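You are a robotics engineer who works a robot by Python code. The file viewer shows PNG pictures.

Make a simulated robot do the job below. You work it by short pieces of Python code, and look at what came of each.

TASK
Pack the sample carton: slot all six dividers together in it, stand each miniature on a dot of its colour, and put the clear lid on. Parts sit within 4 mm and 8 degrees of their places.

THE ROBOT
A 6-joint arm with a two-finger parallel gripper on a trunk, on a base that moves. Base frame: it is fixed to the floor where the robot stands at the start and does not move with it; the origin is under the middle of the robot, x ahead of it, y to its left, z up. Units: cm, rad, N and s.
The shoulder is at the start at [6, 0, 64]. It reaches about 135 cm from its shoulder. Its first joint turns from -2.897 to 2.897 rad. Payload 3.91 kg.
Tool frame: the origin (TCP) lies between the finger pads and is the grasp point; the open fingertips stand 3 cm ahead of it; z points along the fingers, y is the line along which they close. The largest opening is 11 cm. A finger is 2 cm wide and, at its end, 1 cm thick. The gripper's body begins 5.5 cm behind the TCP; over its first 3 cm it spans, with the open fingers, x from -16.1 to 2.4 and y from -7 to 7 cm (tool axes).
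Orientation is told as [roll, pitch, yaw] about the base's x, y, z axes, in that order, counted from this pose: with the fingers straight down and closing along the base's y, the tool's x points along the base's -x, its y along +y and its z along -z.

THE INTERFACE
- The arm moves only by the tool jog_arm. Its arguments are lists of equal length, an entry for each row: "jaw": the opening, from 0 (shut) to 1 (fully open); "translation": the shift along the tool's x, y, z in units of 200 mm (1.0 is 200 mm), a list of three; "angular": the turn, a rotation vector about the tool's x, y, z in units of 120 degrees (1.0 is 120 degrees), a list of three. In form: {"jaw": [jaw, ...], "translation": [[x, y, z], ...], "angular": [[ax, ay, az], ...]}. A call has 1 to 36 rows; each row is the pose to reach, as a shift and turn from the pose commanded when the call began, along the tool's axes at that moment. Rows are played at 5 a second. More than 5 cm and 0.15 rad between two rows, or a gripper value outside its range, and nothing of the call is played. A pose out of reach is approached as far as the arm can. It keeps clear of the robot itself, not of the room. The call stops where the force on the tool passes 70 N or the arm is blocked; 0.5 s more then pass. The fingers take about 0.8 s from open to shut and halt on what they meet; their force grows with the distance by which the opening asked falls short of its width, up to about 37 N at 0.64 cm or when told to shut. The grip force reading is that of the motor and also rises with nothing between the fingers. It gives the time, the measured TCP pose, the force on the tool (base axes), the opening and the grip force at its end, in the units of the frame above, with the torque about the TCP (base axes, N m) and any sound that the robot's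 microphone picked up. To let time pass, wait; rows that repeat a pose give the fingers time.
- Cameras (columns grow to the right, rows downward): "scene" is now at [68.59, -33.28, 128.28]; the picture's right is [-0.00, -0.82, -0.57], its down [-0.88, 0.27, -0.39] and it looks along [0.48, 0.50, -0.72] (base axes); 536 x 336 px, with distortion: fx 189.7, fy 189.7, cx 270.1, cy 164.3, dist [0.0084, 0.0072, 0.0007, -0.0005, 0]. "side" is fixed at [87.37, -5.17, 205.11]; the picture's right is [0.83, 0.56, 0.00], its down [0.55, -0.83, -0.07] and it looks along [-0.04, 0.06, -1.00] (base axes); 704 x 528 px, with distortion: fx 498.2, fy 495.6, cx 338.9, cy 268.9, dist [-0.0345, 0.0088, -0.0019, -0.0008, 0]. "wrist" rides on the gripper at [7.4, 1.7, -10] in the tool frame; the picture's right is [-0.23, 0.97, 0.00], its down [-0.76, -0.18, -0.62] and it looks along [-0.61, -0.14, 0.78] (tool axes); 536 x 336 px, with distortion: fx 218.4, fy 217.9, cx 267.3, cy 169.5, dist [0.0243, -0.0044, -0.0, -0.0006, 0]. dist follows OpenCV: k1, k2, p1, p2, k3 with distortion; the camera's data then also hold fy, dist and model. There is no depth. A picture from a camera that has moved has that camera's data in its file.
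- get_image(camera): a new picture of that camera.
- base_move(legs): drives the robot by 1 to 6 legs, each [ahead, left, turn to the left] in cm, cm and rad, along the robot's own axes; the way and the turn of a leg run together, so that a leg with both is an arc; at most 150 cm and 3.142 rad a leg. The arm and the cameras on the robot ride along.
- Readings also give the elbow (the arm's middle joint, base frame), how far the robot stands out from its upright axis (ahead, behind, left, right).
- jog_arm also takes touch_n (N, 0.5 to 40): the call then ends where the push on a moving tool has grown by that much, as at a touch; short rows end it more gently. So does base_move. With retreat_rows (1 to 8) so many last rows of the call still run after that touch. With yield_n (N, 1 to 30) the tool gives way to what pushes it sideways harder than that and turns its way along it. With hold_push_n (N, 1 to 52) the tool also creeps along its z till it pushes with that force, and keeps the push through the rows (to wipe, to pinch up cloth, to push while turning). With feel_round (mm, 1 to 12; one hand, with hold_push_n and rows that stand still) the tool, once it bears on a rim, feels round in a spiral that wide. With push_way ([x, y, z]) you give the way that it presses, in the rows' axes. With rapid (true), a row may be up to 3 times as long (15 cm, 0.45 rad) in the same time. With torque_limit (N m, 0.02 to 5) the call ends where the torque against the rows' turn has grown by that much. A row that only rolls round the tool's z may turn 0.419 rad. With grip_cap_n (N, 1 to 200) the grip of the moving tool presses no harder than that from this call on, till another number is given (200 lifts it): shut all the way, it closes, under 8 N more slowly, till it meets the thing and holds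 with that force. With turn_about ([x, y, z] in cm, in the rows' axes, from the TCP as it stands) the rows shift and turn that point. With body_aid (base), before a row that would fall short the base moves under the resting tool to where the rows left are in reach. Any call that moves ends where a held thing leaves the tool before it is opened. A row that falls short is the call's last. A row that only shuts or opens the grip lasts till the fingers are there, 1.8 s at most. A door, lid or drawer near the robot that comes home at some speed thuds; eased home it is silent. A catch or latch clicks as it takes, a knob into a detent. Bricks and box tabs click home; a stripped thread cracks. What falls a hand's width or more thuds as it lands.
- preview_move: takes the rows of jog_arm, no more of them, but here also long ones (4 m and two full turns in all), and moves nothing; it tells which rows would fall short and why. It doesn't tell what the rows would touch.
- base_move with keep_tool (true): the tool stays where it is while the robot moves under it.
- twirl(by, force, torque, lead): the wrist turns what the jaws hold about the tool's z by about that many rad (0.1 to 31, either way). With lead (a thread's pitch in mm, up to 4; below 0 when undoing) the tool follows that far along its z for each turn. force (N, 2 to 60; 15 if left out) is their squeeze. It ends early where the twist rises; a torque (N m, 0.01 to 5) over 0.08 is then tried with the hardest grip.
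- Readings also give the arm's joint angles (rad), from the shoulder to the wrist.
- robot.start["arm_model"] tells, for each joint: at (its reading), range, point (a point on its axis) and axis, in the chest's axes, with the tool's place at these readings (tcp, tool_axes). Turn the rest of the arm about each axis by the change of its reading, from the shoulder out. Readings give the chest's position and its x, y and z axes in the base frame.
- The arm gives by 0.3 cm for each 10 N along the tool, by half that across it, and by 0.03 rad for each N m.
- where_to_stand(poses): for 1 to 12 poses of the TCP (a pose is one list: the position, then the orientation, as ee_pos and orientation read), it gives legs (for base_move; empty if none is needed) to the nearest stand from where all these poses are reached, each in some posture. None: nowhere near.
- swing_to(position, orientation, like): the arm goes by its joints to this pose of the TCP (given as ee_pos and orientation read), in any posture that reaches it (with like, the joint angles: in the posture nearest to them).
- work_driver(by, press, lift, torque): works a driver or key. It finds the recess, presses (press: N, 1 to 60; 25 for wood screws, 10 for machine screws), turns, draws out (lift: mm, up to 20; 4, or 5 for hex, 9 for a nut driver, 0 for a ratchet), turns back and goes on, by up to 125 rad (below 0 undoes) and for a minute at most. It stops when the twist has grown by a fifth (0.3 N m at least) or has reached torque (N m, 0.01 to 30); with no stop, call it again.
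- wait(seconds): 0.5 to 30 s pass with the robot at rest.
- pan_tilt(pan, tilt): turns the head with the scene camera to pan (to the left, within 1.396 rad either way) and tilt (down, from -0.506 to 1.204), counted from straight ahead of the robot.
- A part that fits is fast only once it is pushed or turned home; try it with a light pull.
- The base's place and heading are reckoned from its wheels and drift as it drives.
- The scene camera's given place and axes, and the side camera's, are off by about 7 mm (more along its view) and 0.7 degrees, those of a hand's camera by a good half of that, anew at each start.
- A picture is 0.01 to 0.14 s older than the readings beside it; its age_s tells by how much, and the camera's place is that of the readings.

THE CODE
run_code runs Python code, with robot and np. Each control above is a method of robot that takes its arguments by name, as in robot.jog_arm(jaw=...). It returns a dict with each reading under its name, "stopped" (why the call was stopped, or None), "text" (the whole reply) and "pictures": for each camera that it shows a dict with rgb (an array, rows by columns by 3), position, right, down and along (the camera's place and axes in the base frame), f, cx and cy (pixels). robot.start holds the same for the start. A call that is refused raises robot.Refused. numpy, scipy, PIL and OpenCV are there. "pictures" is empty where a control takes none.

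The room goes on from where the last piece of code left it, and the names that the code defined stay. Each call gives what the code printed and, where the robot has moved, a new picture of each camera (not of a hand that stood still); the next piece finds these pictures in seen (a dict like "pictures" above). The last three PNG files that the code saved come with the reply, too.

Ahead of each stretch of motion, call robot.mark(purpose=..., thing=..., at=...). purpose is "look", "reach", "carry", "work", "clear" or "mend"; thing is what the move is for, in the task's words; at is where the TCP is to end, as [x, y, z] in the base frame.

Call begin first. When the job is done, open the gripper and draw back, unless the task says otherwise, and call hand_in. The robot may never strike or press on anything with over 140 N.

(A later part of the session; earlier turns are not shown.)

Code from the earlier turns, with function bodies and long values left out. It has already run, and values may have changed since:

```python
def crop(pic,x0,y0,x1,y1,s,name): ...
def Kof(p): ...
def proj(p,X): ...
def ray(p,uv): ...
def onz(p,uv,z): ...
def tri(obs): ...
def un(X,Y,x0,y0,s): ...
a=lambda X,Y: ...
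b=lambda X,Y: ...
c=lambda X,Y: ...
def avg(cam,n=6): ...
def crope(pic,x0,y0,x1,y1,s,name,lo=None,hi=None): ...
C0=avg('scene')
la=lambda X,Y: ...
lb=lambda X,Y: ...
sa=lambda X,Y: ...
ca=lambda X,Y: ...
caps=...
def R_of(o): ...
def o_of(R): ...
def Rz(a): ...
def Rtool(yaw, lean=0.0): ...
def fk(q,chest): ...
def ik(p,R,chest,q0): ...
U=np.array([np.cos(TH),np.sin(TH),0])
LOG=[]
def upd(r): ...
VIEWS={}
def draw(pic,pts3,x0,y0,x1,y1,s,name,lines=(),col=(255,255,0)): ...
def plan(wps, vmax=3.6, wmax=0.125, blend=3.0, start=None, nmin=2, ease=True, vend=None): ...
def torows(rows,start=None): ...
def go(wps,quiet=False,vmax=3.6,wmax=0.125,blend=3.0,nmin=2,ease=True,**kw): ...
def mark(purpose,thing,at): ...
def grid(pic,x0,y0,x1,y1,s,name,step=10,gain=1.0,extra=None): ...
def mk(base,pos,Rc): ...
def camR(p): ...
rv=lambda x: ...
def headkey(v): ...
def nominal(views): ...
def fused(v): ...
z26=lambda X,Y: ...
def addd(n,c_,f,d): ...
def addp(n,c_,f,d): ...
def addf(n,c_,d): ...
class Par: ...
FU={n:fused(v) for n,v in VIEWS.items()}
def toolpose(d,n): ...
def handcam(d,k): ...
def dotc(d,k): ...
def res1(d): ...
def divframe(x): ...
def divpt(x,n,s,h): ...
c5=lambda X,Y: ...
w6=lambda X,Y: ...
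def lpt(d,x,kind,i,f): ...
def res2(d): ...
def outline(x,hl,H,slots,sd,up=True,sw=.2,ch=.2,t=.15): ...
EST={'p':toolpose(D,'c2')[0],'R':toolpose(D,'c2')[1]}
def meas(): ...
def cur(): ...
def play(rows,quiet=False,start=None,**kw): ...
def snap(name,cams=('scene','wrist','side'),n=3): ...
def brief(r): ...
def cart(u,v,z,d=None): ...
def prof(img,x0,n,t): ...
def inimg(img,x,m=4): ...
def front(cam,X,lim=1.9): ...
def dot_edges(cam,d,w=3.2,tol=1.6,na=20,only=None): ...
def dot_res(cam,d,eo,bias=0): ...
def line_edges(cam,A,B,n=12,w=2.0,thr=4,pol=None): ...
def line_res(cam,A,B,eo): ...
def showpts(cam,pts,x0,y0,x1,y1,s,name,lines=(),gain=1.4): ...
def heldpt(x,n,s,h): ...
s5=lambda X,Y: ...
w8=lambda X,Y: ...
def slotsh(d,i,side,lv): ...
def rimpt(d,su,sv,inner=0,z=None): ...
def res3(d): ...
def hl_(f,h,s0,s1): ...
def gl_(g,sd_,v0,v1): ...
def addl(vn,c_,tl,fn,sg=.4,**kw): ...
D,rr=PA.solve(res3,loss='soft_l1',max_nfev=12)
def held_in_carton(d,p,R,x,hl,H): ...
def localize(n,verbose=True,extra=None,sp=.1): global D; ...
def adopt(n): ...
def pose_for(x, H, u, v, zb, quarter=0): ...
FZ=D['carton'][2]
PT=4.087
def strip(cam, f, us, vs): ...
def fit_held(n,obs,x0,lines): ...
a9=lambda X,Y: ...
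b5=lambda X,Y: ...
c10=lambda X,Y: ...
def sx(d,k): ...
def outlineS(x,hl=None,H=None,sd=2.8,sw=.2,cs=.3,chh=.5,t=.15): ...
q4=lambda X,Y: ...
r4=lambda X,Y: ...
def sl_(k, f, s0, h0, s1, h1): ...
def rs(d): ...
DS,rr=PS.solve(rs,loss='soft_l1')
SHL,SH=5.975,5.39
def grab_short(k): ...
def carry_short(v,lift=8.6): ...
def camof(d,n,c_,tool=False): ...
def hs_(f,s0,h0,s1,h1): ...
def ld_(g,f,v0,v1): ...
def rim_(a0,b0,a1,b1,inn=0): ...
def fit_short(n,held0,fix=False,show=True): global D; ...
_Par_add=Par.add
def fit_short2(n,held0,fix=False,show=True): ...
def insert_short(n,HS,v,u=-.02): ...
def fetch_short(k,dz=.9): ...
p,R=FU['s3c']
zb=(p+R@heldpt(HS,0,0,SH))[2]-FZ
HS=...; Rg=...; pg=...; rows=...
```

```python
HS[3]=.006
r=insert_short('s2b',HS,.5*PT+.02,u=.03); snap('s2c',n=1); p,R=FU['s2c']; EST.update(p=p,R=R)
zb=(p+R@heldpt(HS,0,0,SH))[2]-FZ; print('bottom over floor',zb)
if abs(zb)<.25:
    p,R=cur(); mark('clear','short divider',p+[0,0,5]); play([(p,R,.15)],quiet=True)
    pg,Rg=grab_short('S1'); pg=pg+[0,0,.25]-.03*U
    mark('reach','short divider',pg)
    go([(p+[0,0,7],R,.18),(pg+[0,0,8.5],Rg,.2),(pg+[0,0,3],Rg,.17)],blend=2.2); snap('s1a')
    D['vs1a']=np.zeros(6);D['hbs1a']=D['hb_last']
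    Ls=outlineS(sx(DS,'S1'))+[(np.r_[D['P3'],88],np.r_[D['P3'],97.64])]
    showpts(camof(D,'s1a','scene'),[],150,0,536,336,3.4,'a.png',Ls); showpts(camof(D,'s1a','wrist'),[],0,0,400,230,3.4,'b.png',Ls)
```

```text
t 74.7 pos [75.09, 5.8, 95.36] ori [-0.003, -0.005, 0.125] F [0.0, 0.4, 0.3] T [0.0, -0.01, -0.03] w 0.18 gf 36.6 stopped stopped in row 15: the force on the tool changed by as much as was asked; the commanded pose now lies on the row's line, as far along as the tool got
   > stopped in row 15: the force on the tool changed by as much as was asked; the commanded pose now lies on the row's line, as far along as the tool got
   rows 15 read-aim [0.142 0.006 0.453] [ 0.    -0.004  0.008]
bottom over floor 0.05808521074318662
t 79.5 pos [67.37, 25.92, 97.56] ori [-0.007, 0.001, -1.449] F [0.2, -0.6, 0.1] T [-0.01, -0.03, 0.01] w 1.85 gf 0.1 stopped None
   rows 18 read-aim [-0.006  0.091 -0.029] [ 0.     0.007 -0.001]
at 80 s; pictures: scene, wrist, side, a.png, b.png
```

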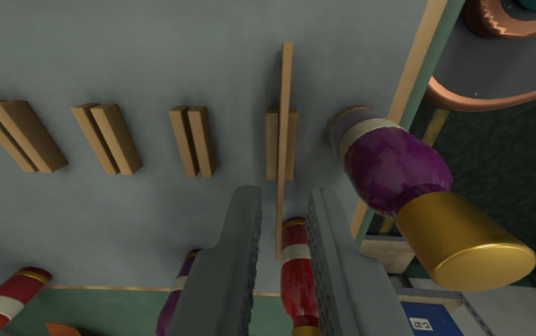

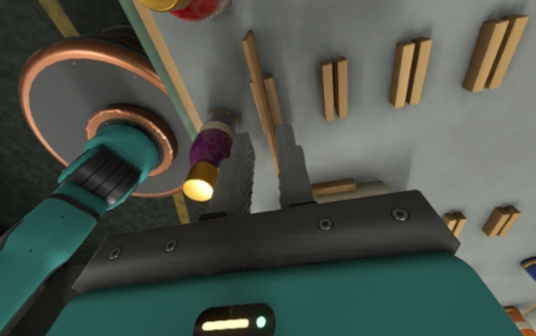

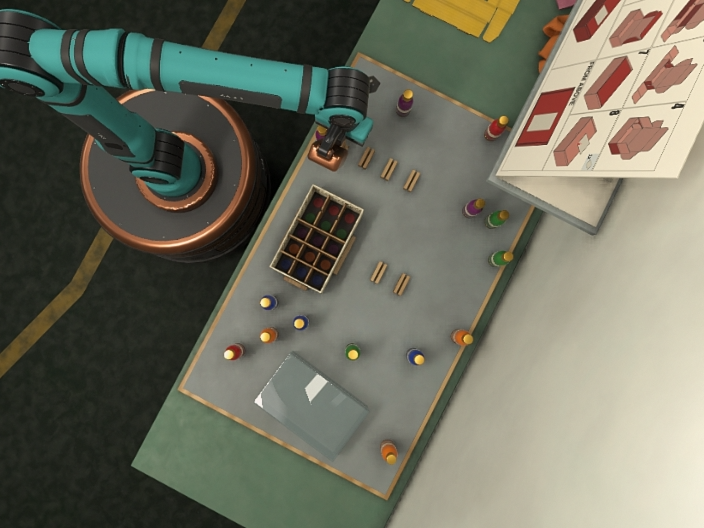

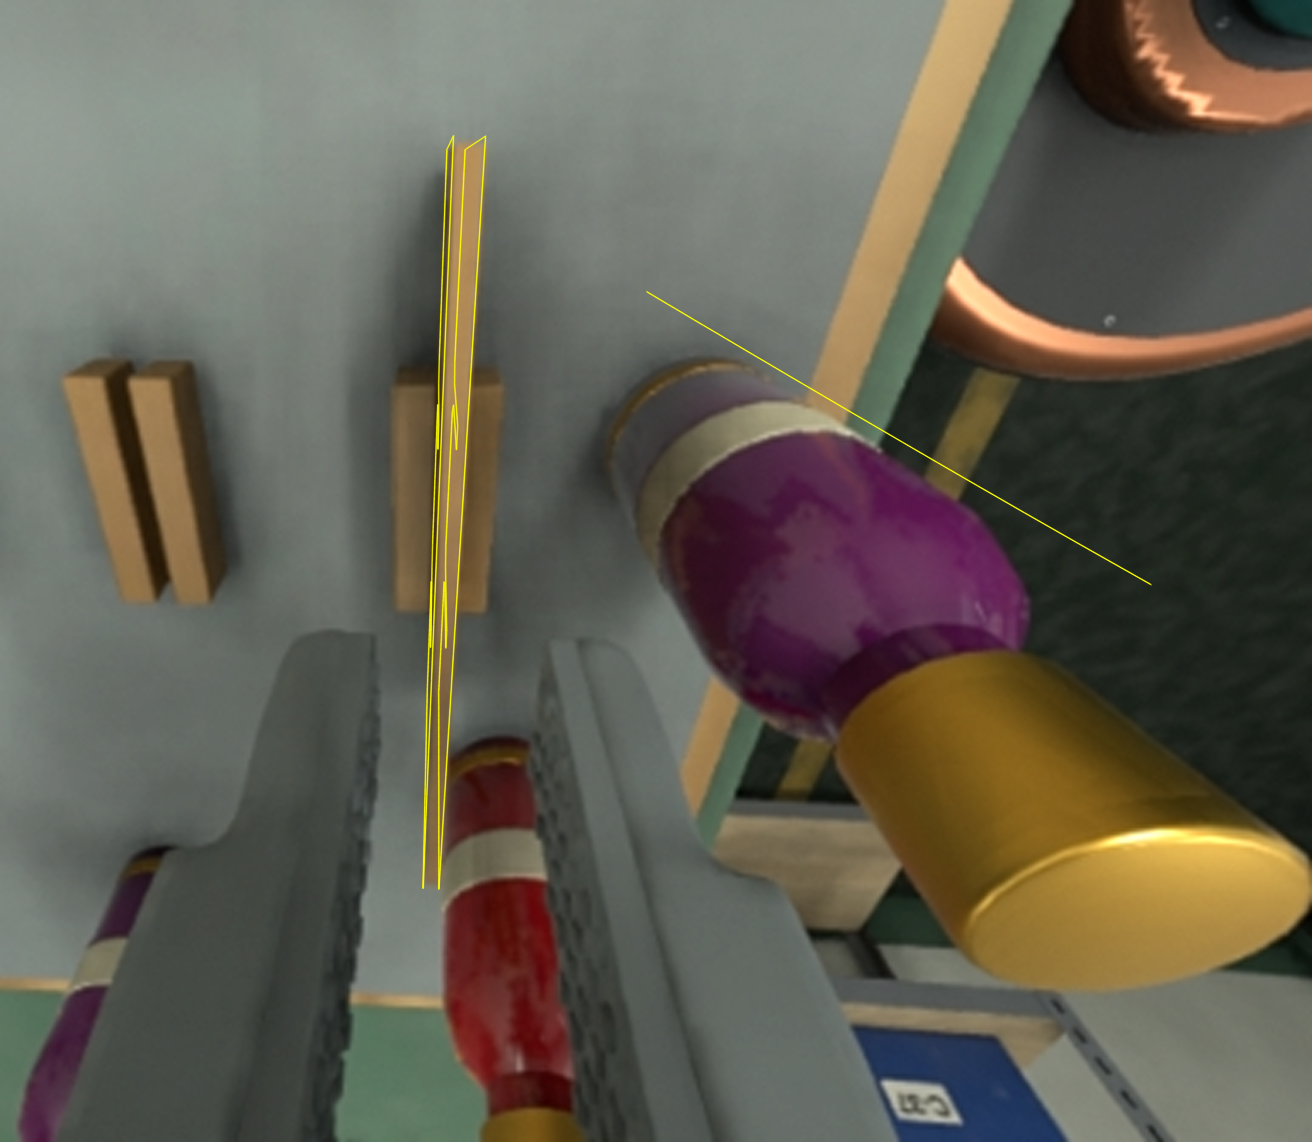

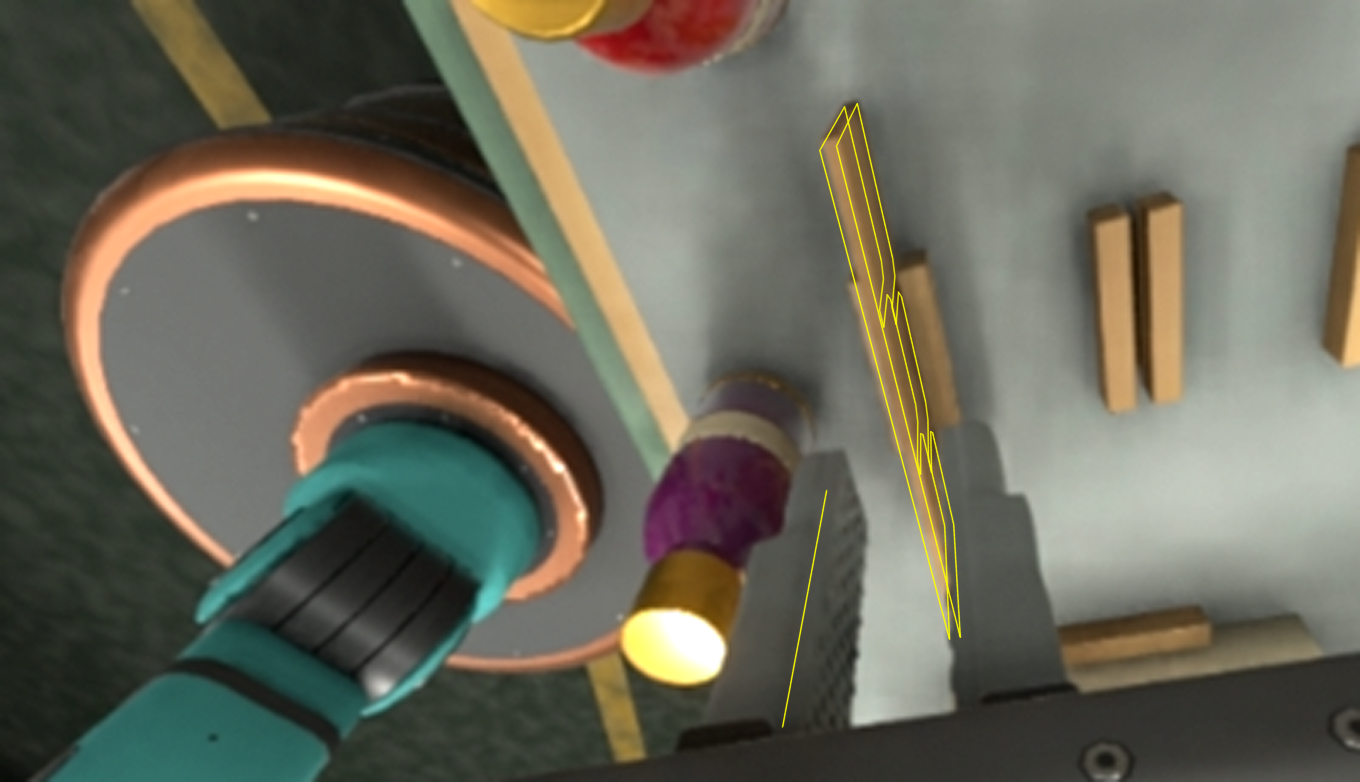

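```python
sc,wr=camof(D,'s1a','scene'),camof(D,'s1a','wrist')
print('cap',tri([(sc,un(1140,908,150,0,3.4)),(wr,un(674,646,0,0,3.4))]),'model',D['P3'])
print('base',onz(sc,un(700,440,150,0,3.4),88.1),onz(wr,un(757,420,0,0,3.4),88.1))
names=['start','s4a','s3b','s2b','s2c','s1a']
im=np.vstack([np.hstack([VIEWS[n]['side']['rgb'][85:185,290:390] for n in names[i:i+3]]) for i in(0,3)]); crop(im,0,0,300,200,5,'a.png')
print(LOG[-1])
rows_=plan([(cart(0,.5*PT,95.4)+[0,0,7],Rtool(7),.18),(pg+[0,0,8.5],Rg,.2),(pg+[0,0,3],Rg,.17)],blend=2.2,start=(cart(0,.5*PT,95.4),Rtool(7)))
for p_,R_,j in rows_: print(p_,np.degrees(o_of(R_)[2]).round(0))
```

```text
cap (array([62.628, 24.125, 97.66 ]), [array([-4.7, -1.7]), array([-0.7,  0.9])]) model [64.302 21.578]
base [[62.373 24.121 88.1  ]] [[62.699 24.23  88.1  ]]
t: 79.5
ee_pos: [67.37, 25.92, 97.56]
orientation: [-0.007, 0.001, -1.449]
force: [0.2, -0.6, 0.1]
ft_torque: [-0.01, -0.03, 0.01]
gripper_width: 1.85
grasp_force: 0.1
joint angles: [-0.499, -0.091, 0.0, 1.841, 0.003, 1.396, 1.946]
elbow: [19.29, -0.52, 123.61]
joints allow a turn about the tool's z of: [1.047, -4.887]
robot x, y, heading: [13.79, 0.25, 0.002]
stands out: [59.7, 30.5, 36.0, 30.5]
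chest position: [20.03, 0.01, 63.86]
chest axes: [[1.0, 0.0015, -0.0024], [-0.0015, 1.0, -0.0008], [0.0024, 0.0008, 1.0]]
head pan, tilt: [0.035, 0.541]
[74.868  5.754 96.572] 7.0
[74.868  5.754 99.21 ] 7.0
[ 74.574   6.542 102.106] 3.0
[ 73.991   8.103 102.481] -4.0
[ 73.408   9.664 102.534] -11.0
[ 72.826  11.226 102.588] -18.0
[ 72.243  12.787 102.641] -25.0
[ 71.66   14.349 102.695] -32.0
[ 71.078  15.91  102.748] -39.0
[ 70.495  17.471 102.802] -46.0
[ 69.912  19.033 102.856] -53.0
[ 69.33   20.594 102.909] -59.0
[ 68.747  22.156 102.963] -66.0
[ 68.164  23.717 103.016] -73.0
[ 67.582  25.278 102.555] -80.0
[67.376 25.829 99.933] -83.0
[67.376 25.829 98.175] -83.0
[67.376 25.829 97.589] -83.0
at 80 s; pictures: a.png
```

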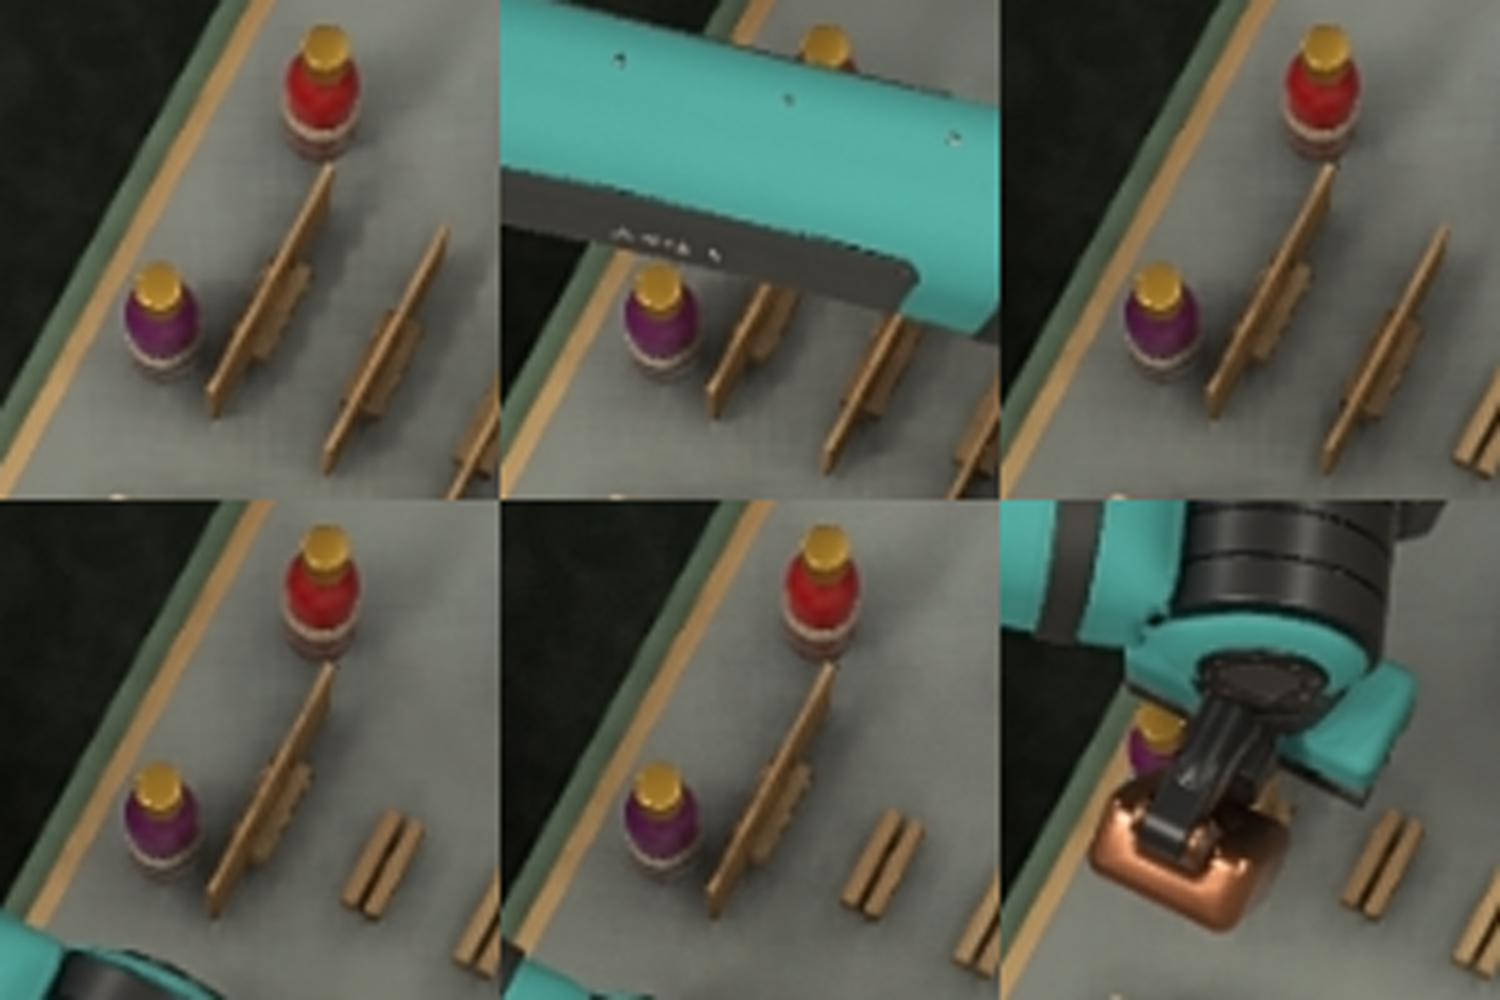

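```python
D['P3']=np.array([62.6,24.15])
p,R=FU['s1a']; EST.update(p=(p+cur()[0])/2,R=R)
pg,Rg=grab_short('S1'); pg=pg-.03*U
rows=plan([(pg+[0,0,1.5],Rg,.16),(pg,Rg,.15)],vmax=2); play(rows+[(pg,Rg,0.)])
p,R=cur(); Rg=Rtool(np.degrees(D['carton'][3])); t_=cart(.03,1.5*PT,102.0)
mark('carry','short divider',cart(0,1.5*PT,95.5))
go([(p+[0,0,11.5],R),(t_+[0,0,3.4],Rg),(t_,Rg)],blend=[2.5,2.5])
snap('s1b'); HS=fit_short2('s1b',np.array([-.02,0,-.85,.005,-.003,0]))
```

```text
t 81.2 pos [67.28, 25.77, 94.24] ori [0.006, 0.001, -1.448] F [0.1, 1.0, 0.3] T [-0.02, -0.03, 0.01] w 0.18 gf 36.9 stopped None
   rows 5 read-aim [-0.096 -0.059 -0.099] [ 0.002 -0.006 -0.   ]
t 85.6 pos [74.42, 9.8, 102.01] ori [-0.007, -0.007, 0.125] F [-0.2, -0.6, 0.2] T [-0.01, -0.02, -0.03] w 0.18 gf 36.5 stopped None
   rows 19 read-aim [ 0.024 -0.013  0.01 ] [-0.006 -0.008  0.002]
s1b dots [(49, 0.15), (32, 0.16)] head [ 0.006 -0.004] held [-0.006 -0.    -0.787  0.006 -0.004 -0.01 ] long u [-2.03   2.061] minus aim [-0.073  0.015 -0.03 ] minus read [-0.164 -0.036  0.01   0.002  0.001 -0.002]
  held edges [(6, 0.9), (6, 0.3), (6, 0.1), (6, 0.3), (6, 0.1), (6, 0.3), (5, 0.5)]
[[ 6.028  6.178  6.657]
 [ 0.054  6.144  6.559]
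 [-5.92   6.11   6.461]
 [-0.035  6.145 11.948]]
at 86 s; pictures: scene, wrist, side, a.png, b.png
```

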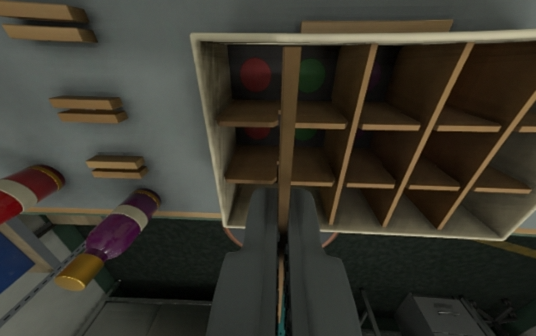

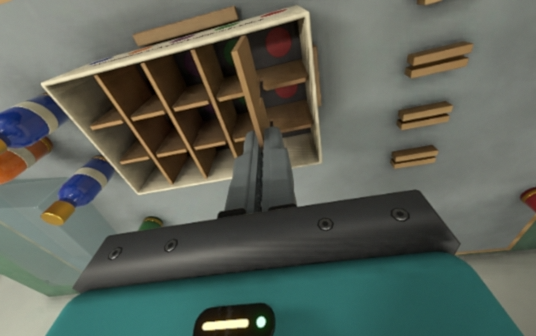

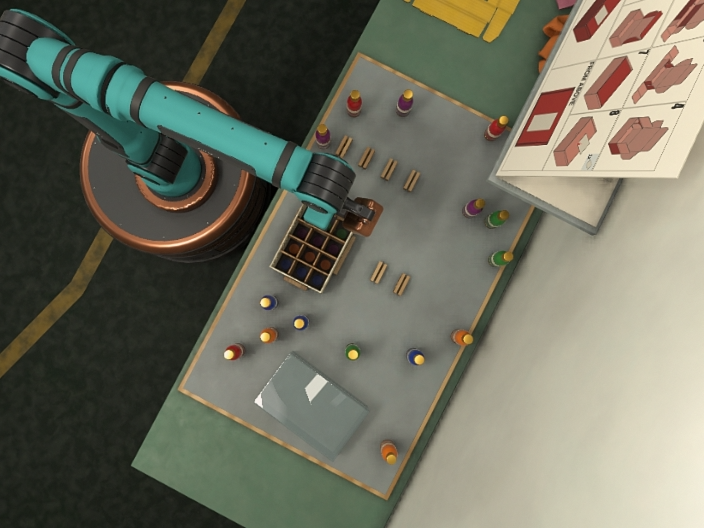

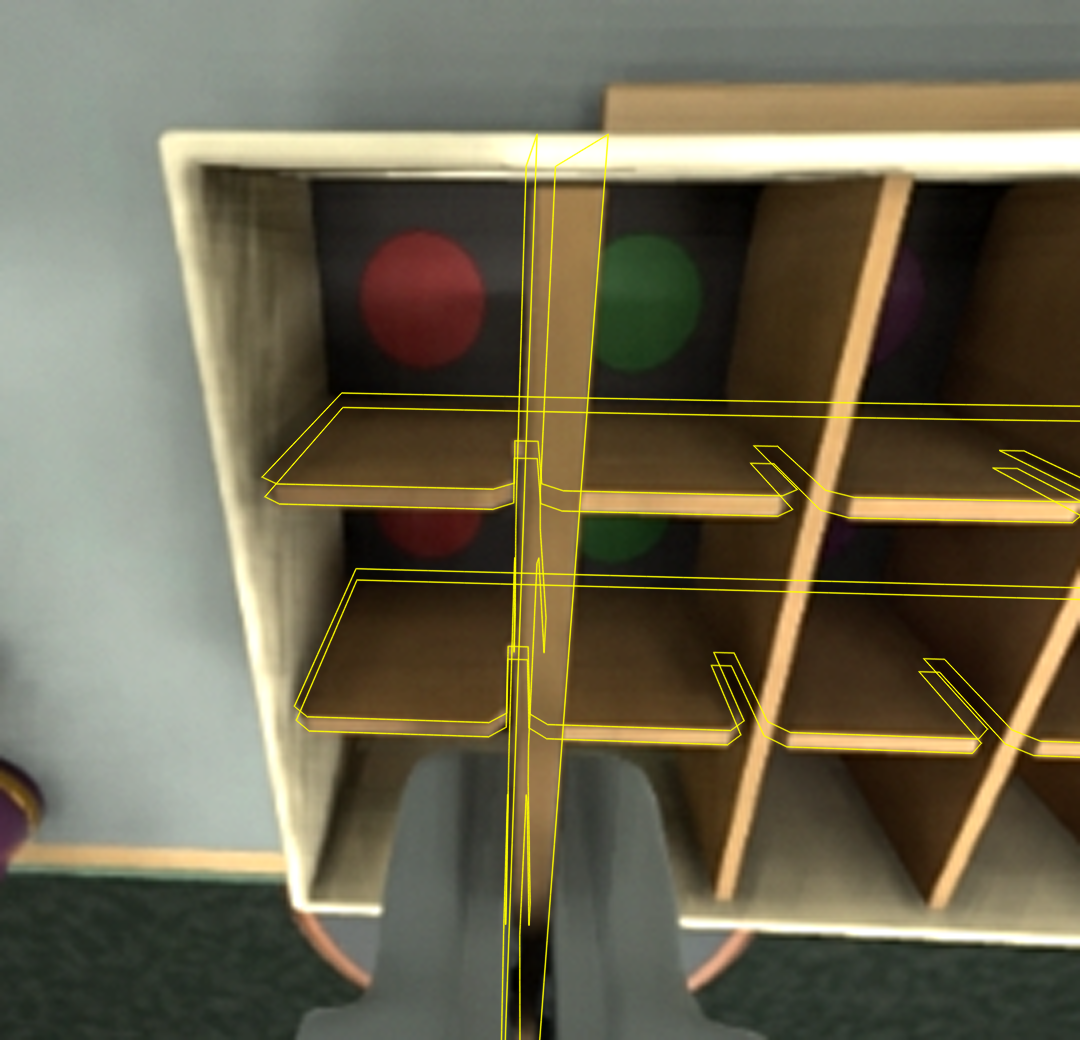

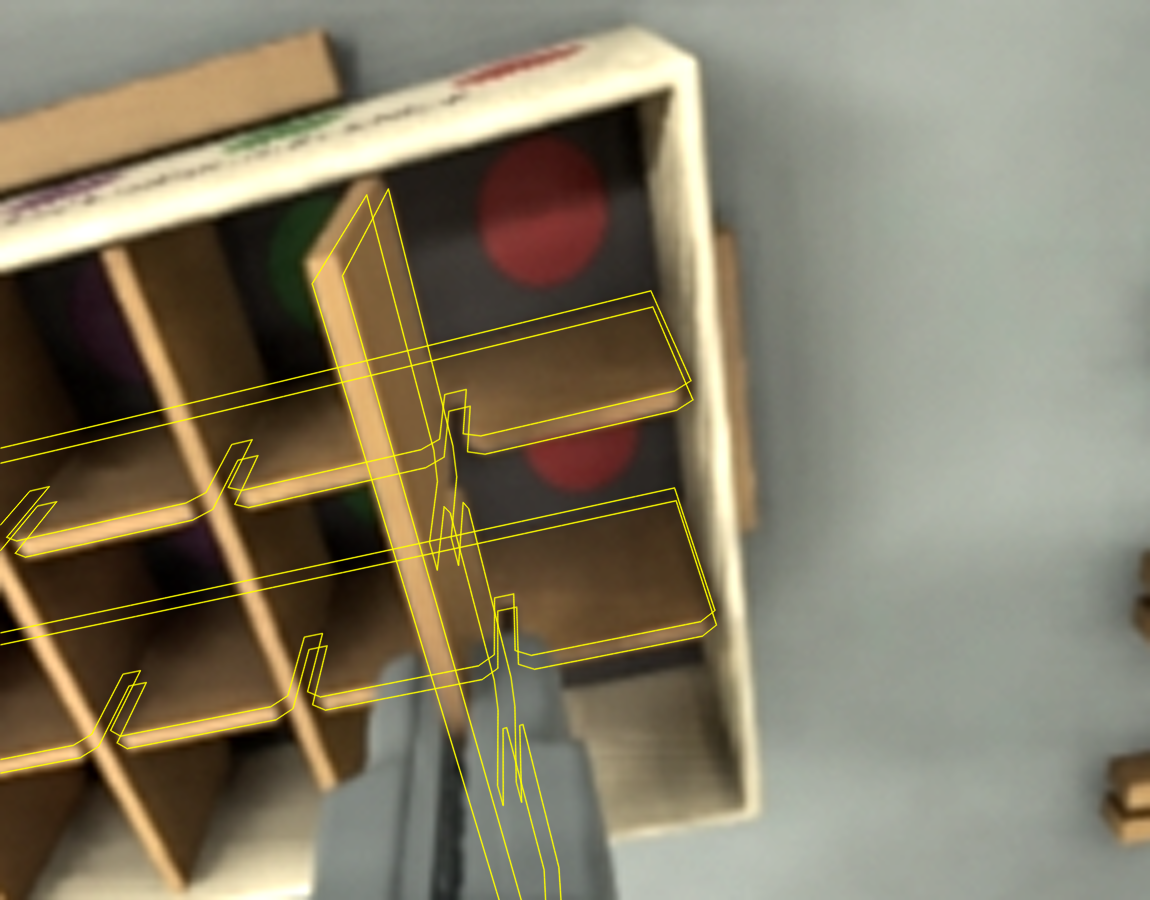

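```python
HS=fit_short2('s1b',np.array([-.01,0.19,-.82,.005,-.003,0]))
```

```text
s1b dots [(49, 0.15), (32, 0.15)] head [ 0.006 -0.003] held [-0.015  0.171 -0.844  0.007 -0.003 -0.001] long u [-2.021  2.065] minus aim [-0.06   0.01  -0.053] minus read [-0.152 -0.041 -0.012  0.003  0.001 -0.002]
  held edges [(6, 0.9), (6, 0.4), (6, 0.2), (6, 0.2), (6, 0.2), (6, 0.2), (6, 0.4), (6, 0.5)]
[[ 5.825  6.162  6.526]
 [-0.15   6.126  6.477]
 [-6.124  6.091  6.428]
 [-0.194  6.129 11.867]]
at 86 s; pictures: a.png, b.png
```

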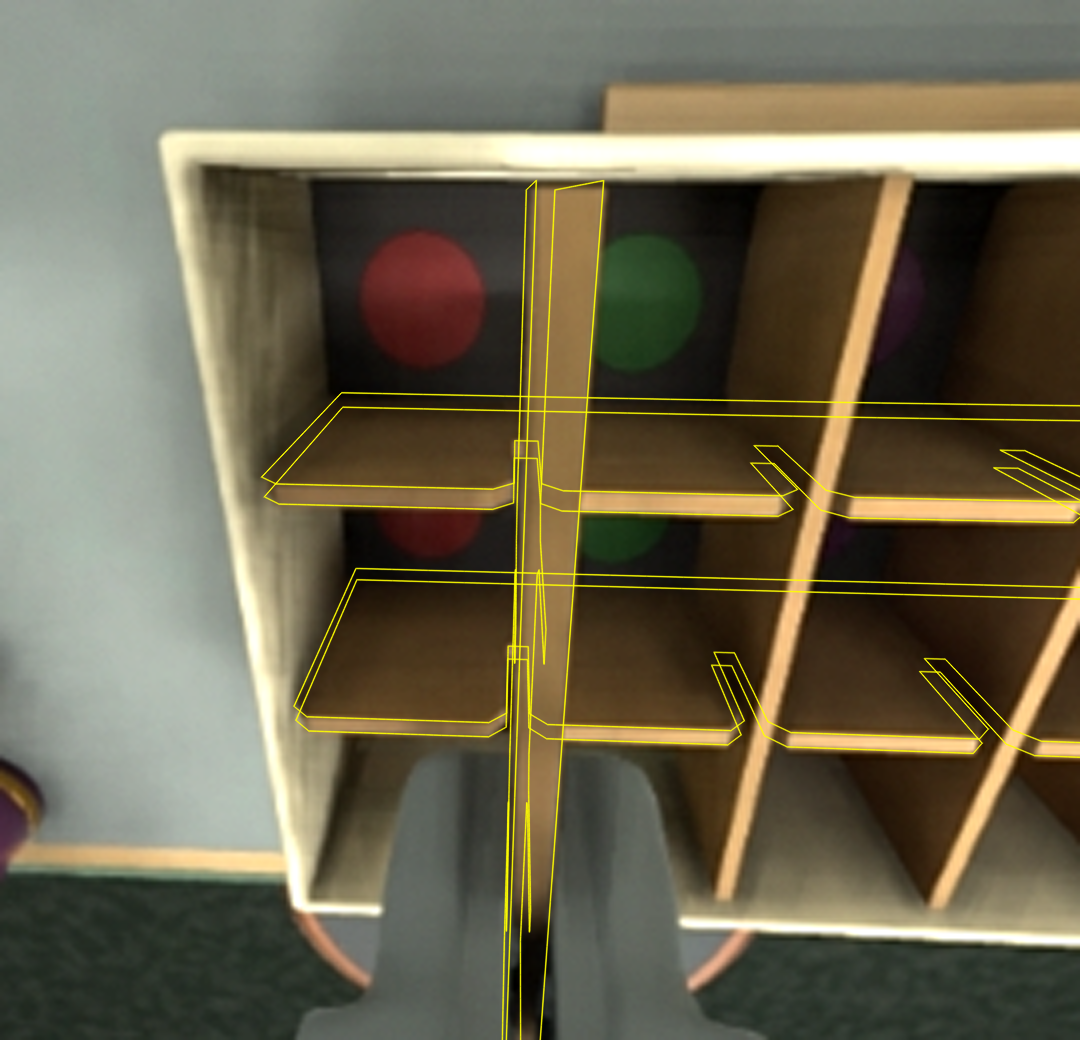

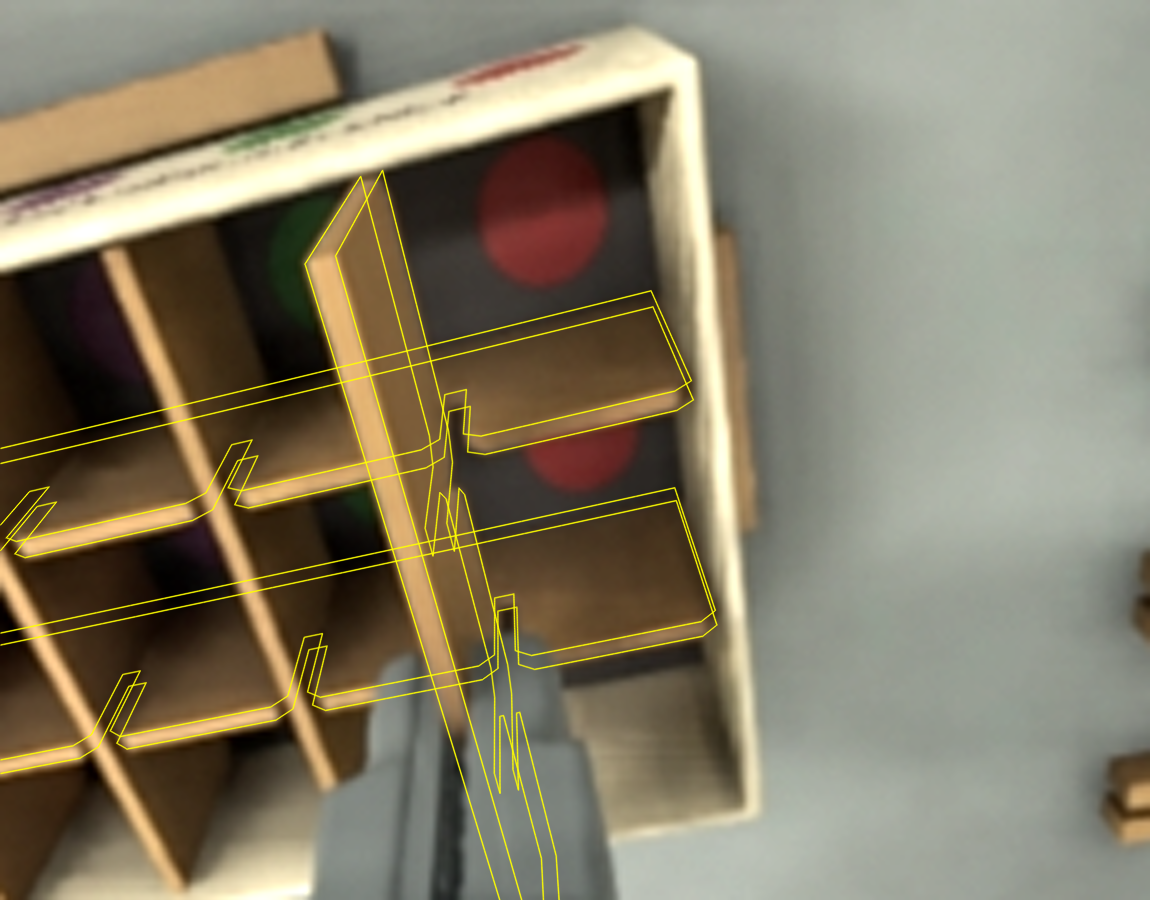

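```python
HS[3]=.006
r=insert_short('s1b',HS,1.5*PT+.02,u=.01); snap('s1c',n=1); p,R=FU['s1c']; EST.update(p=p,R=R)
print('bottom over floor',(p+R@heldpt(HS,0,0,SH))[2]-FZ)
MZ=88.05
def circ(c_,r,n=24):
    A=np.linspace(0,2*np.pi,n+1);Q=np.array(c_)+r*np.c_[np.cos(A),np.sin(A),0*A]; return [(Q[i],Q[i+1]) for i in range(n)]
PROF=[(0,1.6),(2.6,1.62),(3.9,1.62),(5.8,1.6),(7.2,.8),(7.7,.95),(9.6,.95)]
def bottle(xy,z0=MZ,prof=None): return sum([circ([xy[0],xy[1],z0+h],r) for h,r in (prof or PROF)],[])
showpts(camof(D,'s1a','scene'),[],310,80,536,310,5,'a.png',bottle(D['P3']),gain=1.8)
D['hbs1b']
showpts(camof(D,'s1b','scene'),[],40,170,180,300,8,'b.png',bottle(D['P3']),gain=1.8)
showpts(camof(D,'h1','wrist'),[],400,150,510,260,10,'c.png',bottle(D['G1']),gain=1.5)
```

```text
t 89.1 pos [74.5, 9.82, 95.67] ori [-0.004, 0.003, 0.117] F [0.1, -0.5, 1.0] T [0.03, -0.04, 0.03] w 0.18 gf 37.0 stopped stopped in row 14: the force on the tool changed by as much as was asked; the commanded pose now lies on the row's line, as far along as the tool got
   > stopped in row 14: the force on the tool changed by as much as was asked; the commanded pose now lies on the row's line, as far along as the tool got
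   rows 14 read-aim [-0.043 -0.049  0.651] [-0.001  0.002 -0.   ]
bottom over floor 0.12578983381189346
at 89 s; pictures: scene, wrist, side, a.png, b.png, c.png
```

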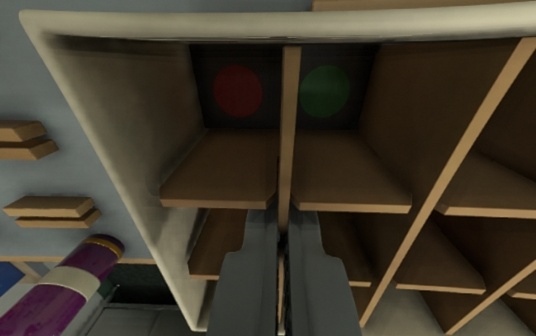

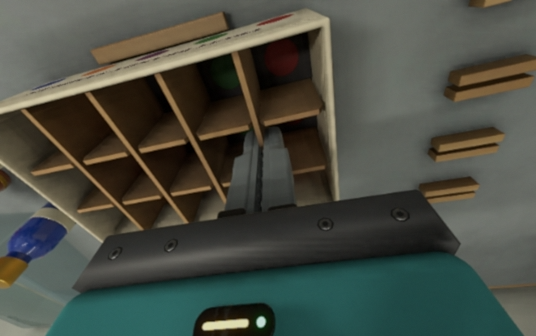

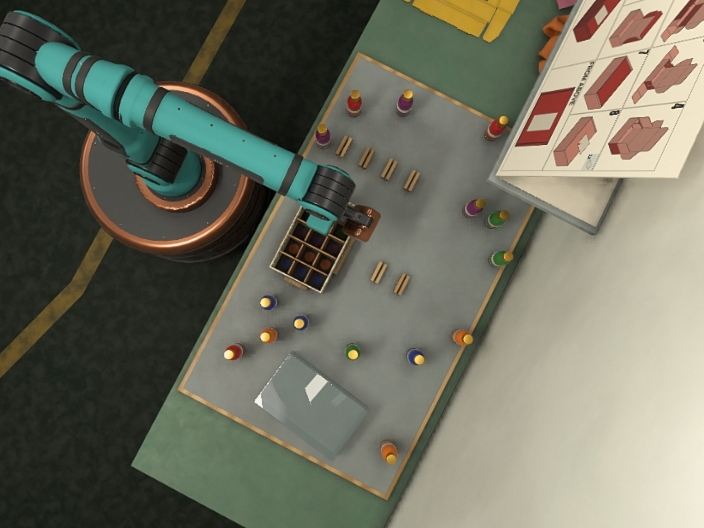

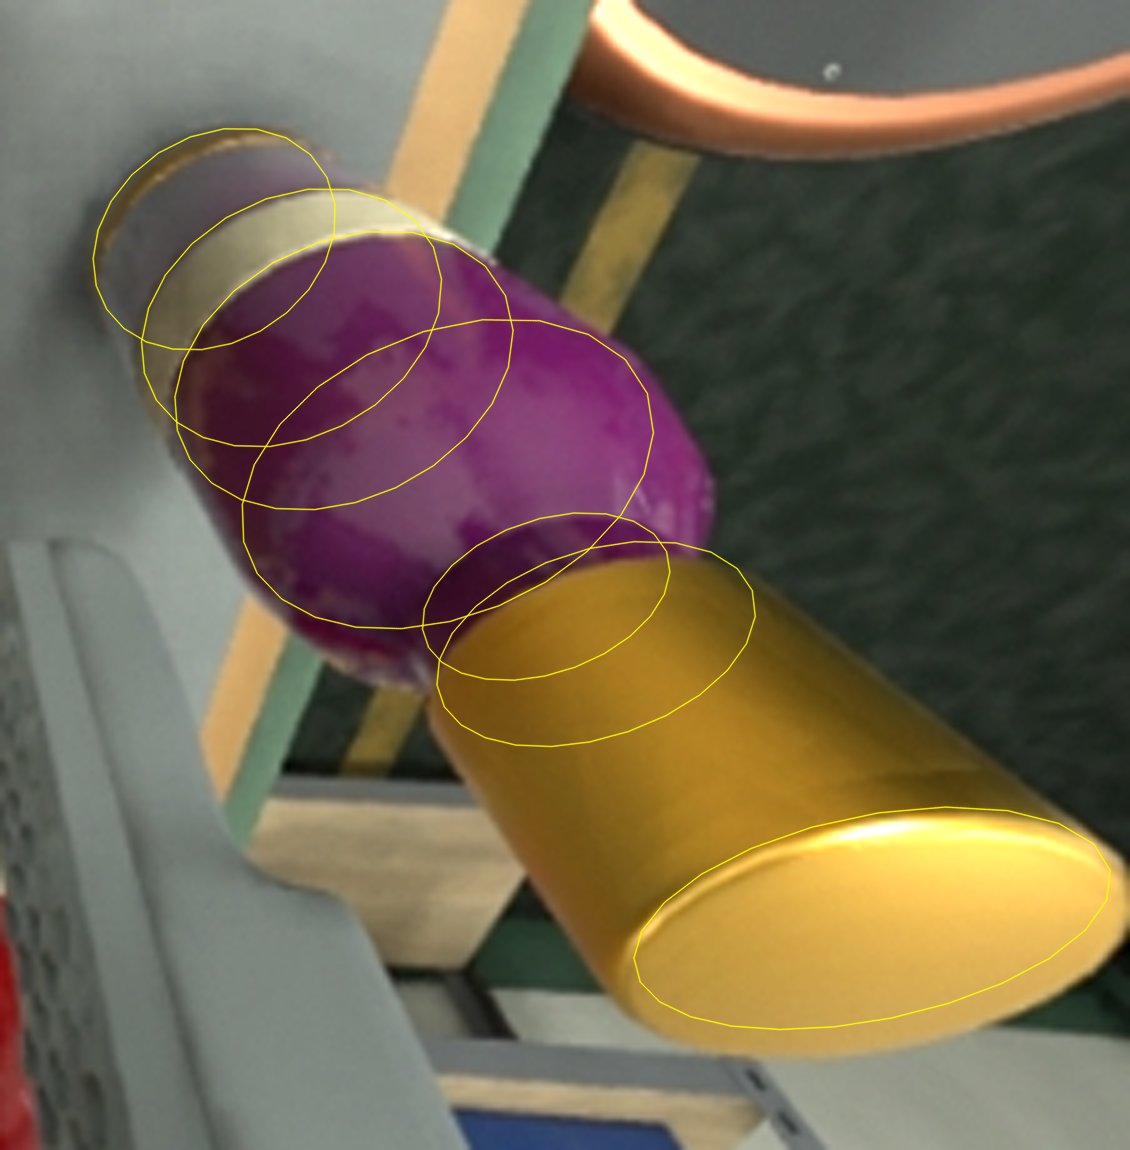

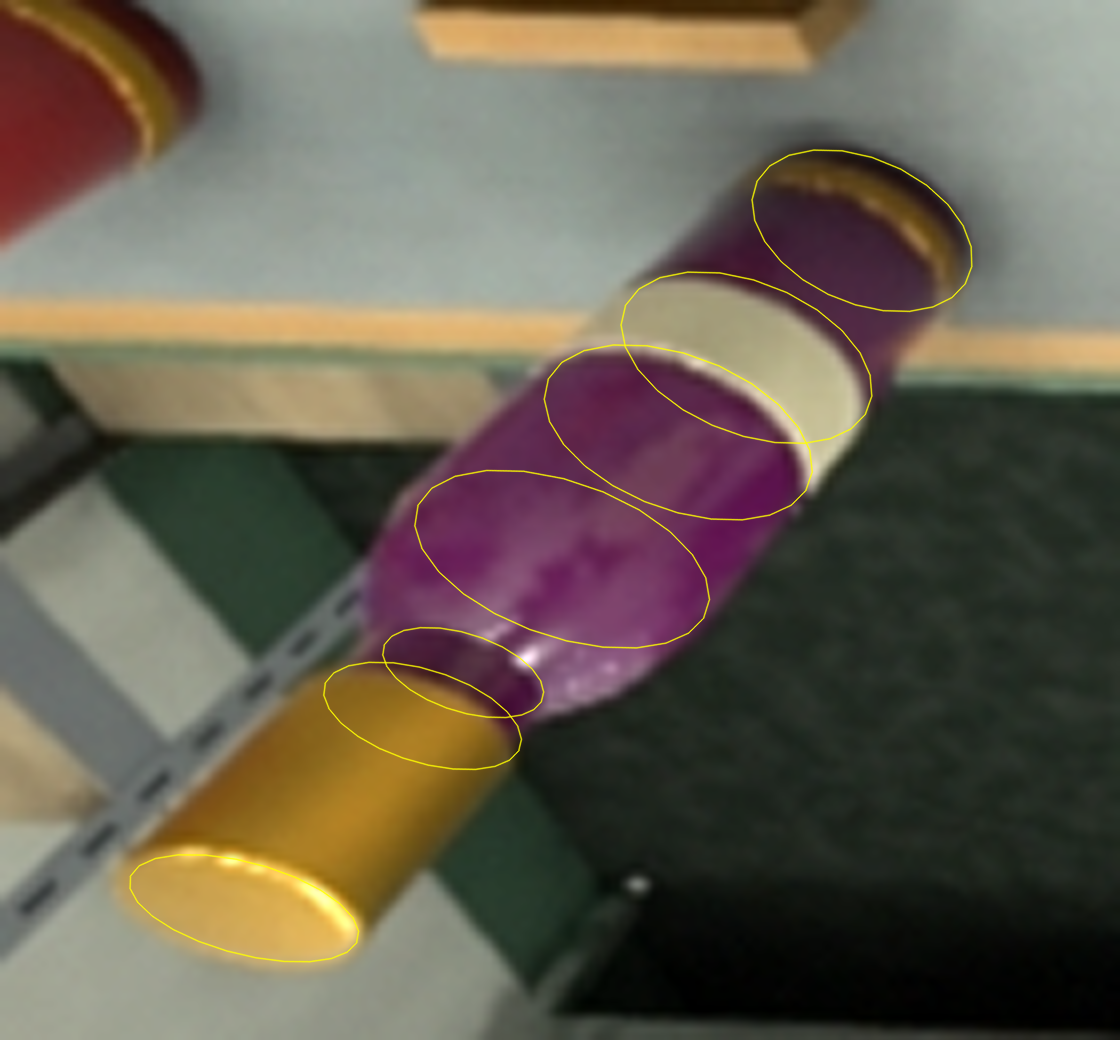

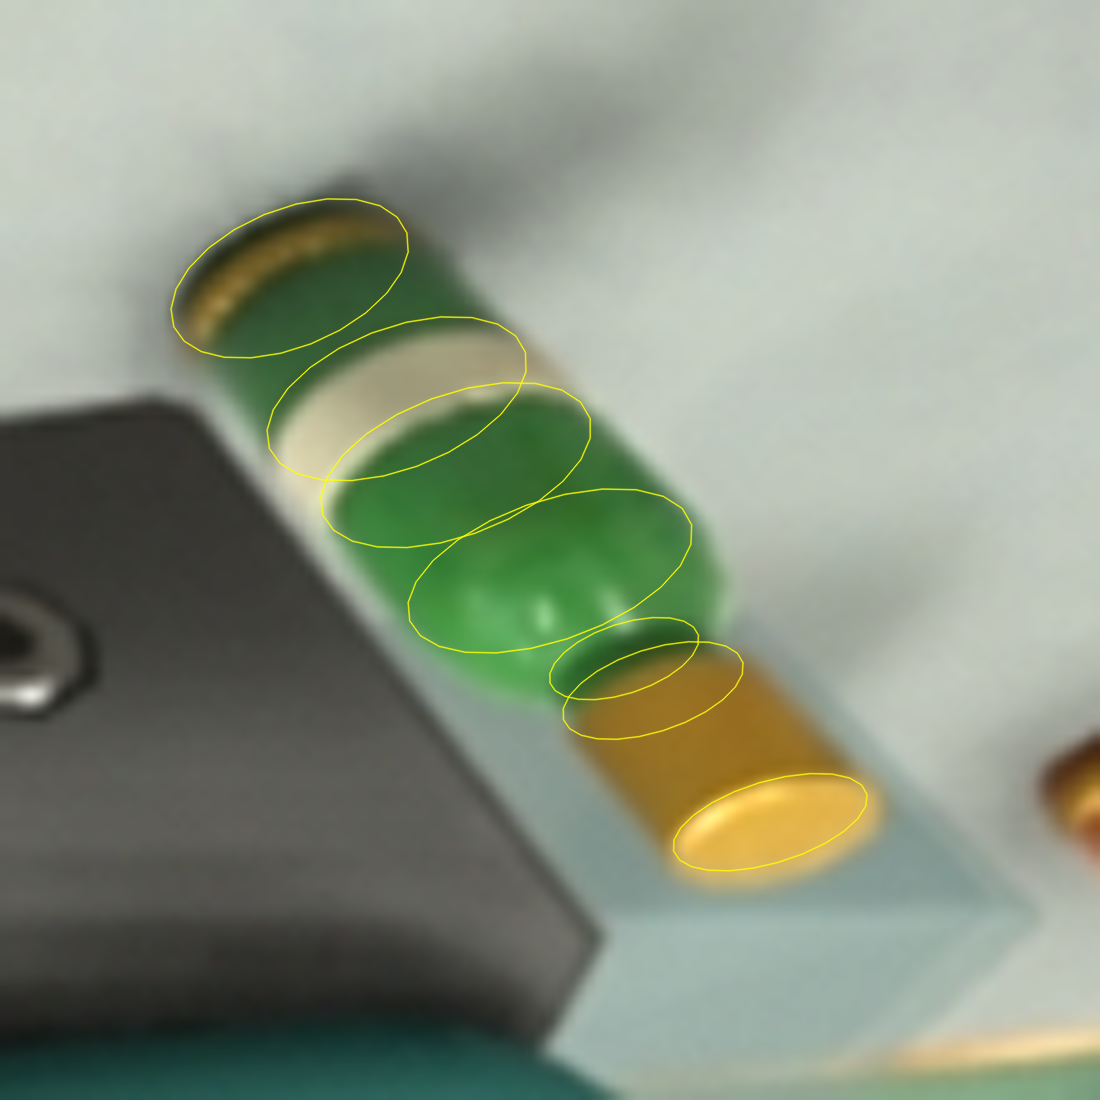

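```python
TH=D['carton'][3]; U=np.array([np.cos(TH),np.sin(TH),0]);V=np.array([-np.sin(TH),np.cos(TH),0]); CO=np.r_[D['carton'][:2],0]
def uvz(X): X=np.array(X)-CO; return np.stack([X@U,X@V,X[...,2]],-1)
sS,sC=camof(D,'start','side'),camof(D,'start','scene'); g7=lambda X,Y:un(X,Y,40,70,7); h45=lambda X,Y:un(X,Y,430,0,4.5)
for nm,u,v in (('front top',h45(272,795),g7(385,487)),('front bottom',h45(259,812),g7(416,513)),('back top',h45(745,1050),g7(568,134)),('back bottom',h45(735,1060),g7(603,163))):
    X,e=tri([(sS,u),(sC,v)]); print(nm,uvz(X),e)
print('wall foot',uvz(onz(sS,[sa(1014,510),sa(640,1262),sa(850,850)],87.9)))
print('wall foot scene',uvz(onz(sC,[ca(1222,2),ca(1030,122),ca(780,272)],87.9)))
print('table front',uvz(onz(sS,[sa(28,1116),sa(622,2)],87.9)),'mat',uvz(onz(sS,[sa(140,937),sa(642,1199),sa(574,127)],88.05)))
for nm,v in (('dark1',g7(452,496)),('dark2',g7(527,352))):
    d_=ray(sC,v)[0]
    for uu in (26,32,38,43):
        t=(uu-uvz(sC['position'])[0])/(d_@U); print(nm,uvz(sC['position']+t*d_))
for k in caps: print(k,uvz(np.r_[D[k],0])[:2])
crope(C0,70,80,140,170,14,'a.png',10,130); crope(VIEWS['b0']['scene'],0,0,268,240,5,'b.png',10,180)
```

```text
front top [ 24.267  20.625 120.95 ] [array([0.8, 1.3]), array([-0.7,  0.8])]
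front bottom [ 23.991  20.392 119.852] [array([-0.3, -0.5]), array([ 0.2, -0.3])]
back top [ 44.538  20.266 121.039] [array([0.1, 0.2]), array([-0.1,  0.1])]
back bottom [ 44.754  20.498 119.498] [array([-0.6, -1.4]), array([ 0.4, -0.7])]
wall foot [[ 44.339  30.92   87.9  ]
 [ 44.673 -51.365  87.9  ]
 [ 44.768  -6.743  87.9  ]]
wall foot scene [[ 43.602 -61.907  87.9  ]
 [ 43.684 -46.701  87.9  ]
 [ 44.456 -17.125  87.9  ]]
table front [[-14.102 -66.292  87.9  ]
 [-14.265  59.887  87.9  ]] mat [[-12.597 -45.947  88.05 ]
 [ 42.041 -45.878  88.05 ]
 [-12.486  45.644  88.05 ]]
dark1 [ 26.     21.78  118.946]
dark1 [ 32.     31.253 117.41 ]
dark1 [ 38.     40.726 115.873]
dark1 [ 43.     48.62  114.592]
dark2 [ 26.     11.561 120.504]
dark2 [ 32.     19.365 119.222]
dark2 [ 38.     27.169 117.94 ]
dark2 [ 43.     33.672 116.871]
R1 [ -4.654 -31.215]
O1 [  0.439 -24.305]
B1 [ -3.003 -17.758]
B2 [  5.521 -18.411]
G1 [ 18.896 -18.946]
B3 [ 32.026 -13.455]
O2 [39.253 -4.747]
O3 [ 36.268 -35.043]
G2 [39.04 15.37]
G3 [34.225 23.08 ]
P1 [28.357 22.982]
R2 [24.779 42.09 ]
P2 [ 3.408 37.606]
R3 [-7.028 32.031]
P3 [-9.917 21.806]
at 89 s; pictures: a.png, b.png
```

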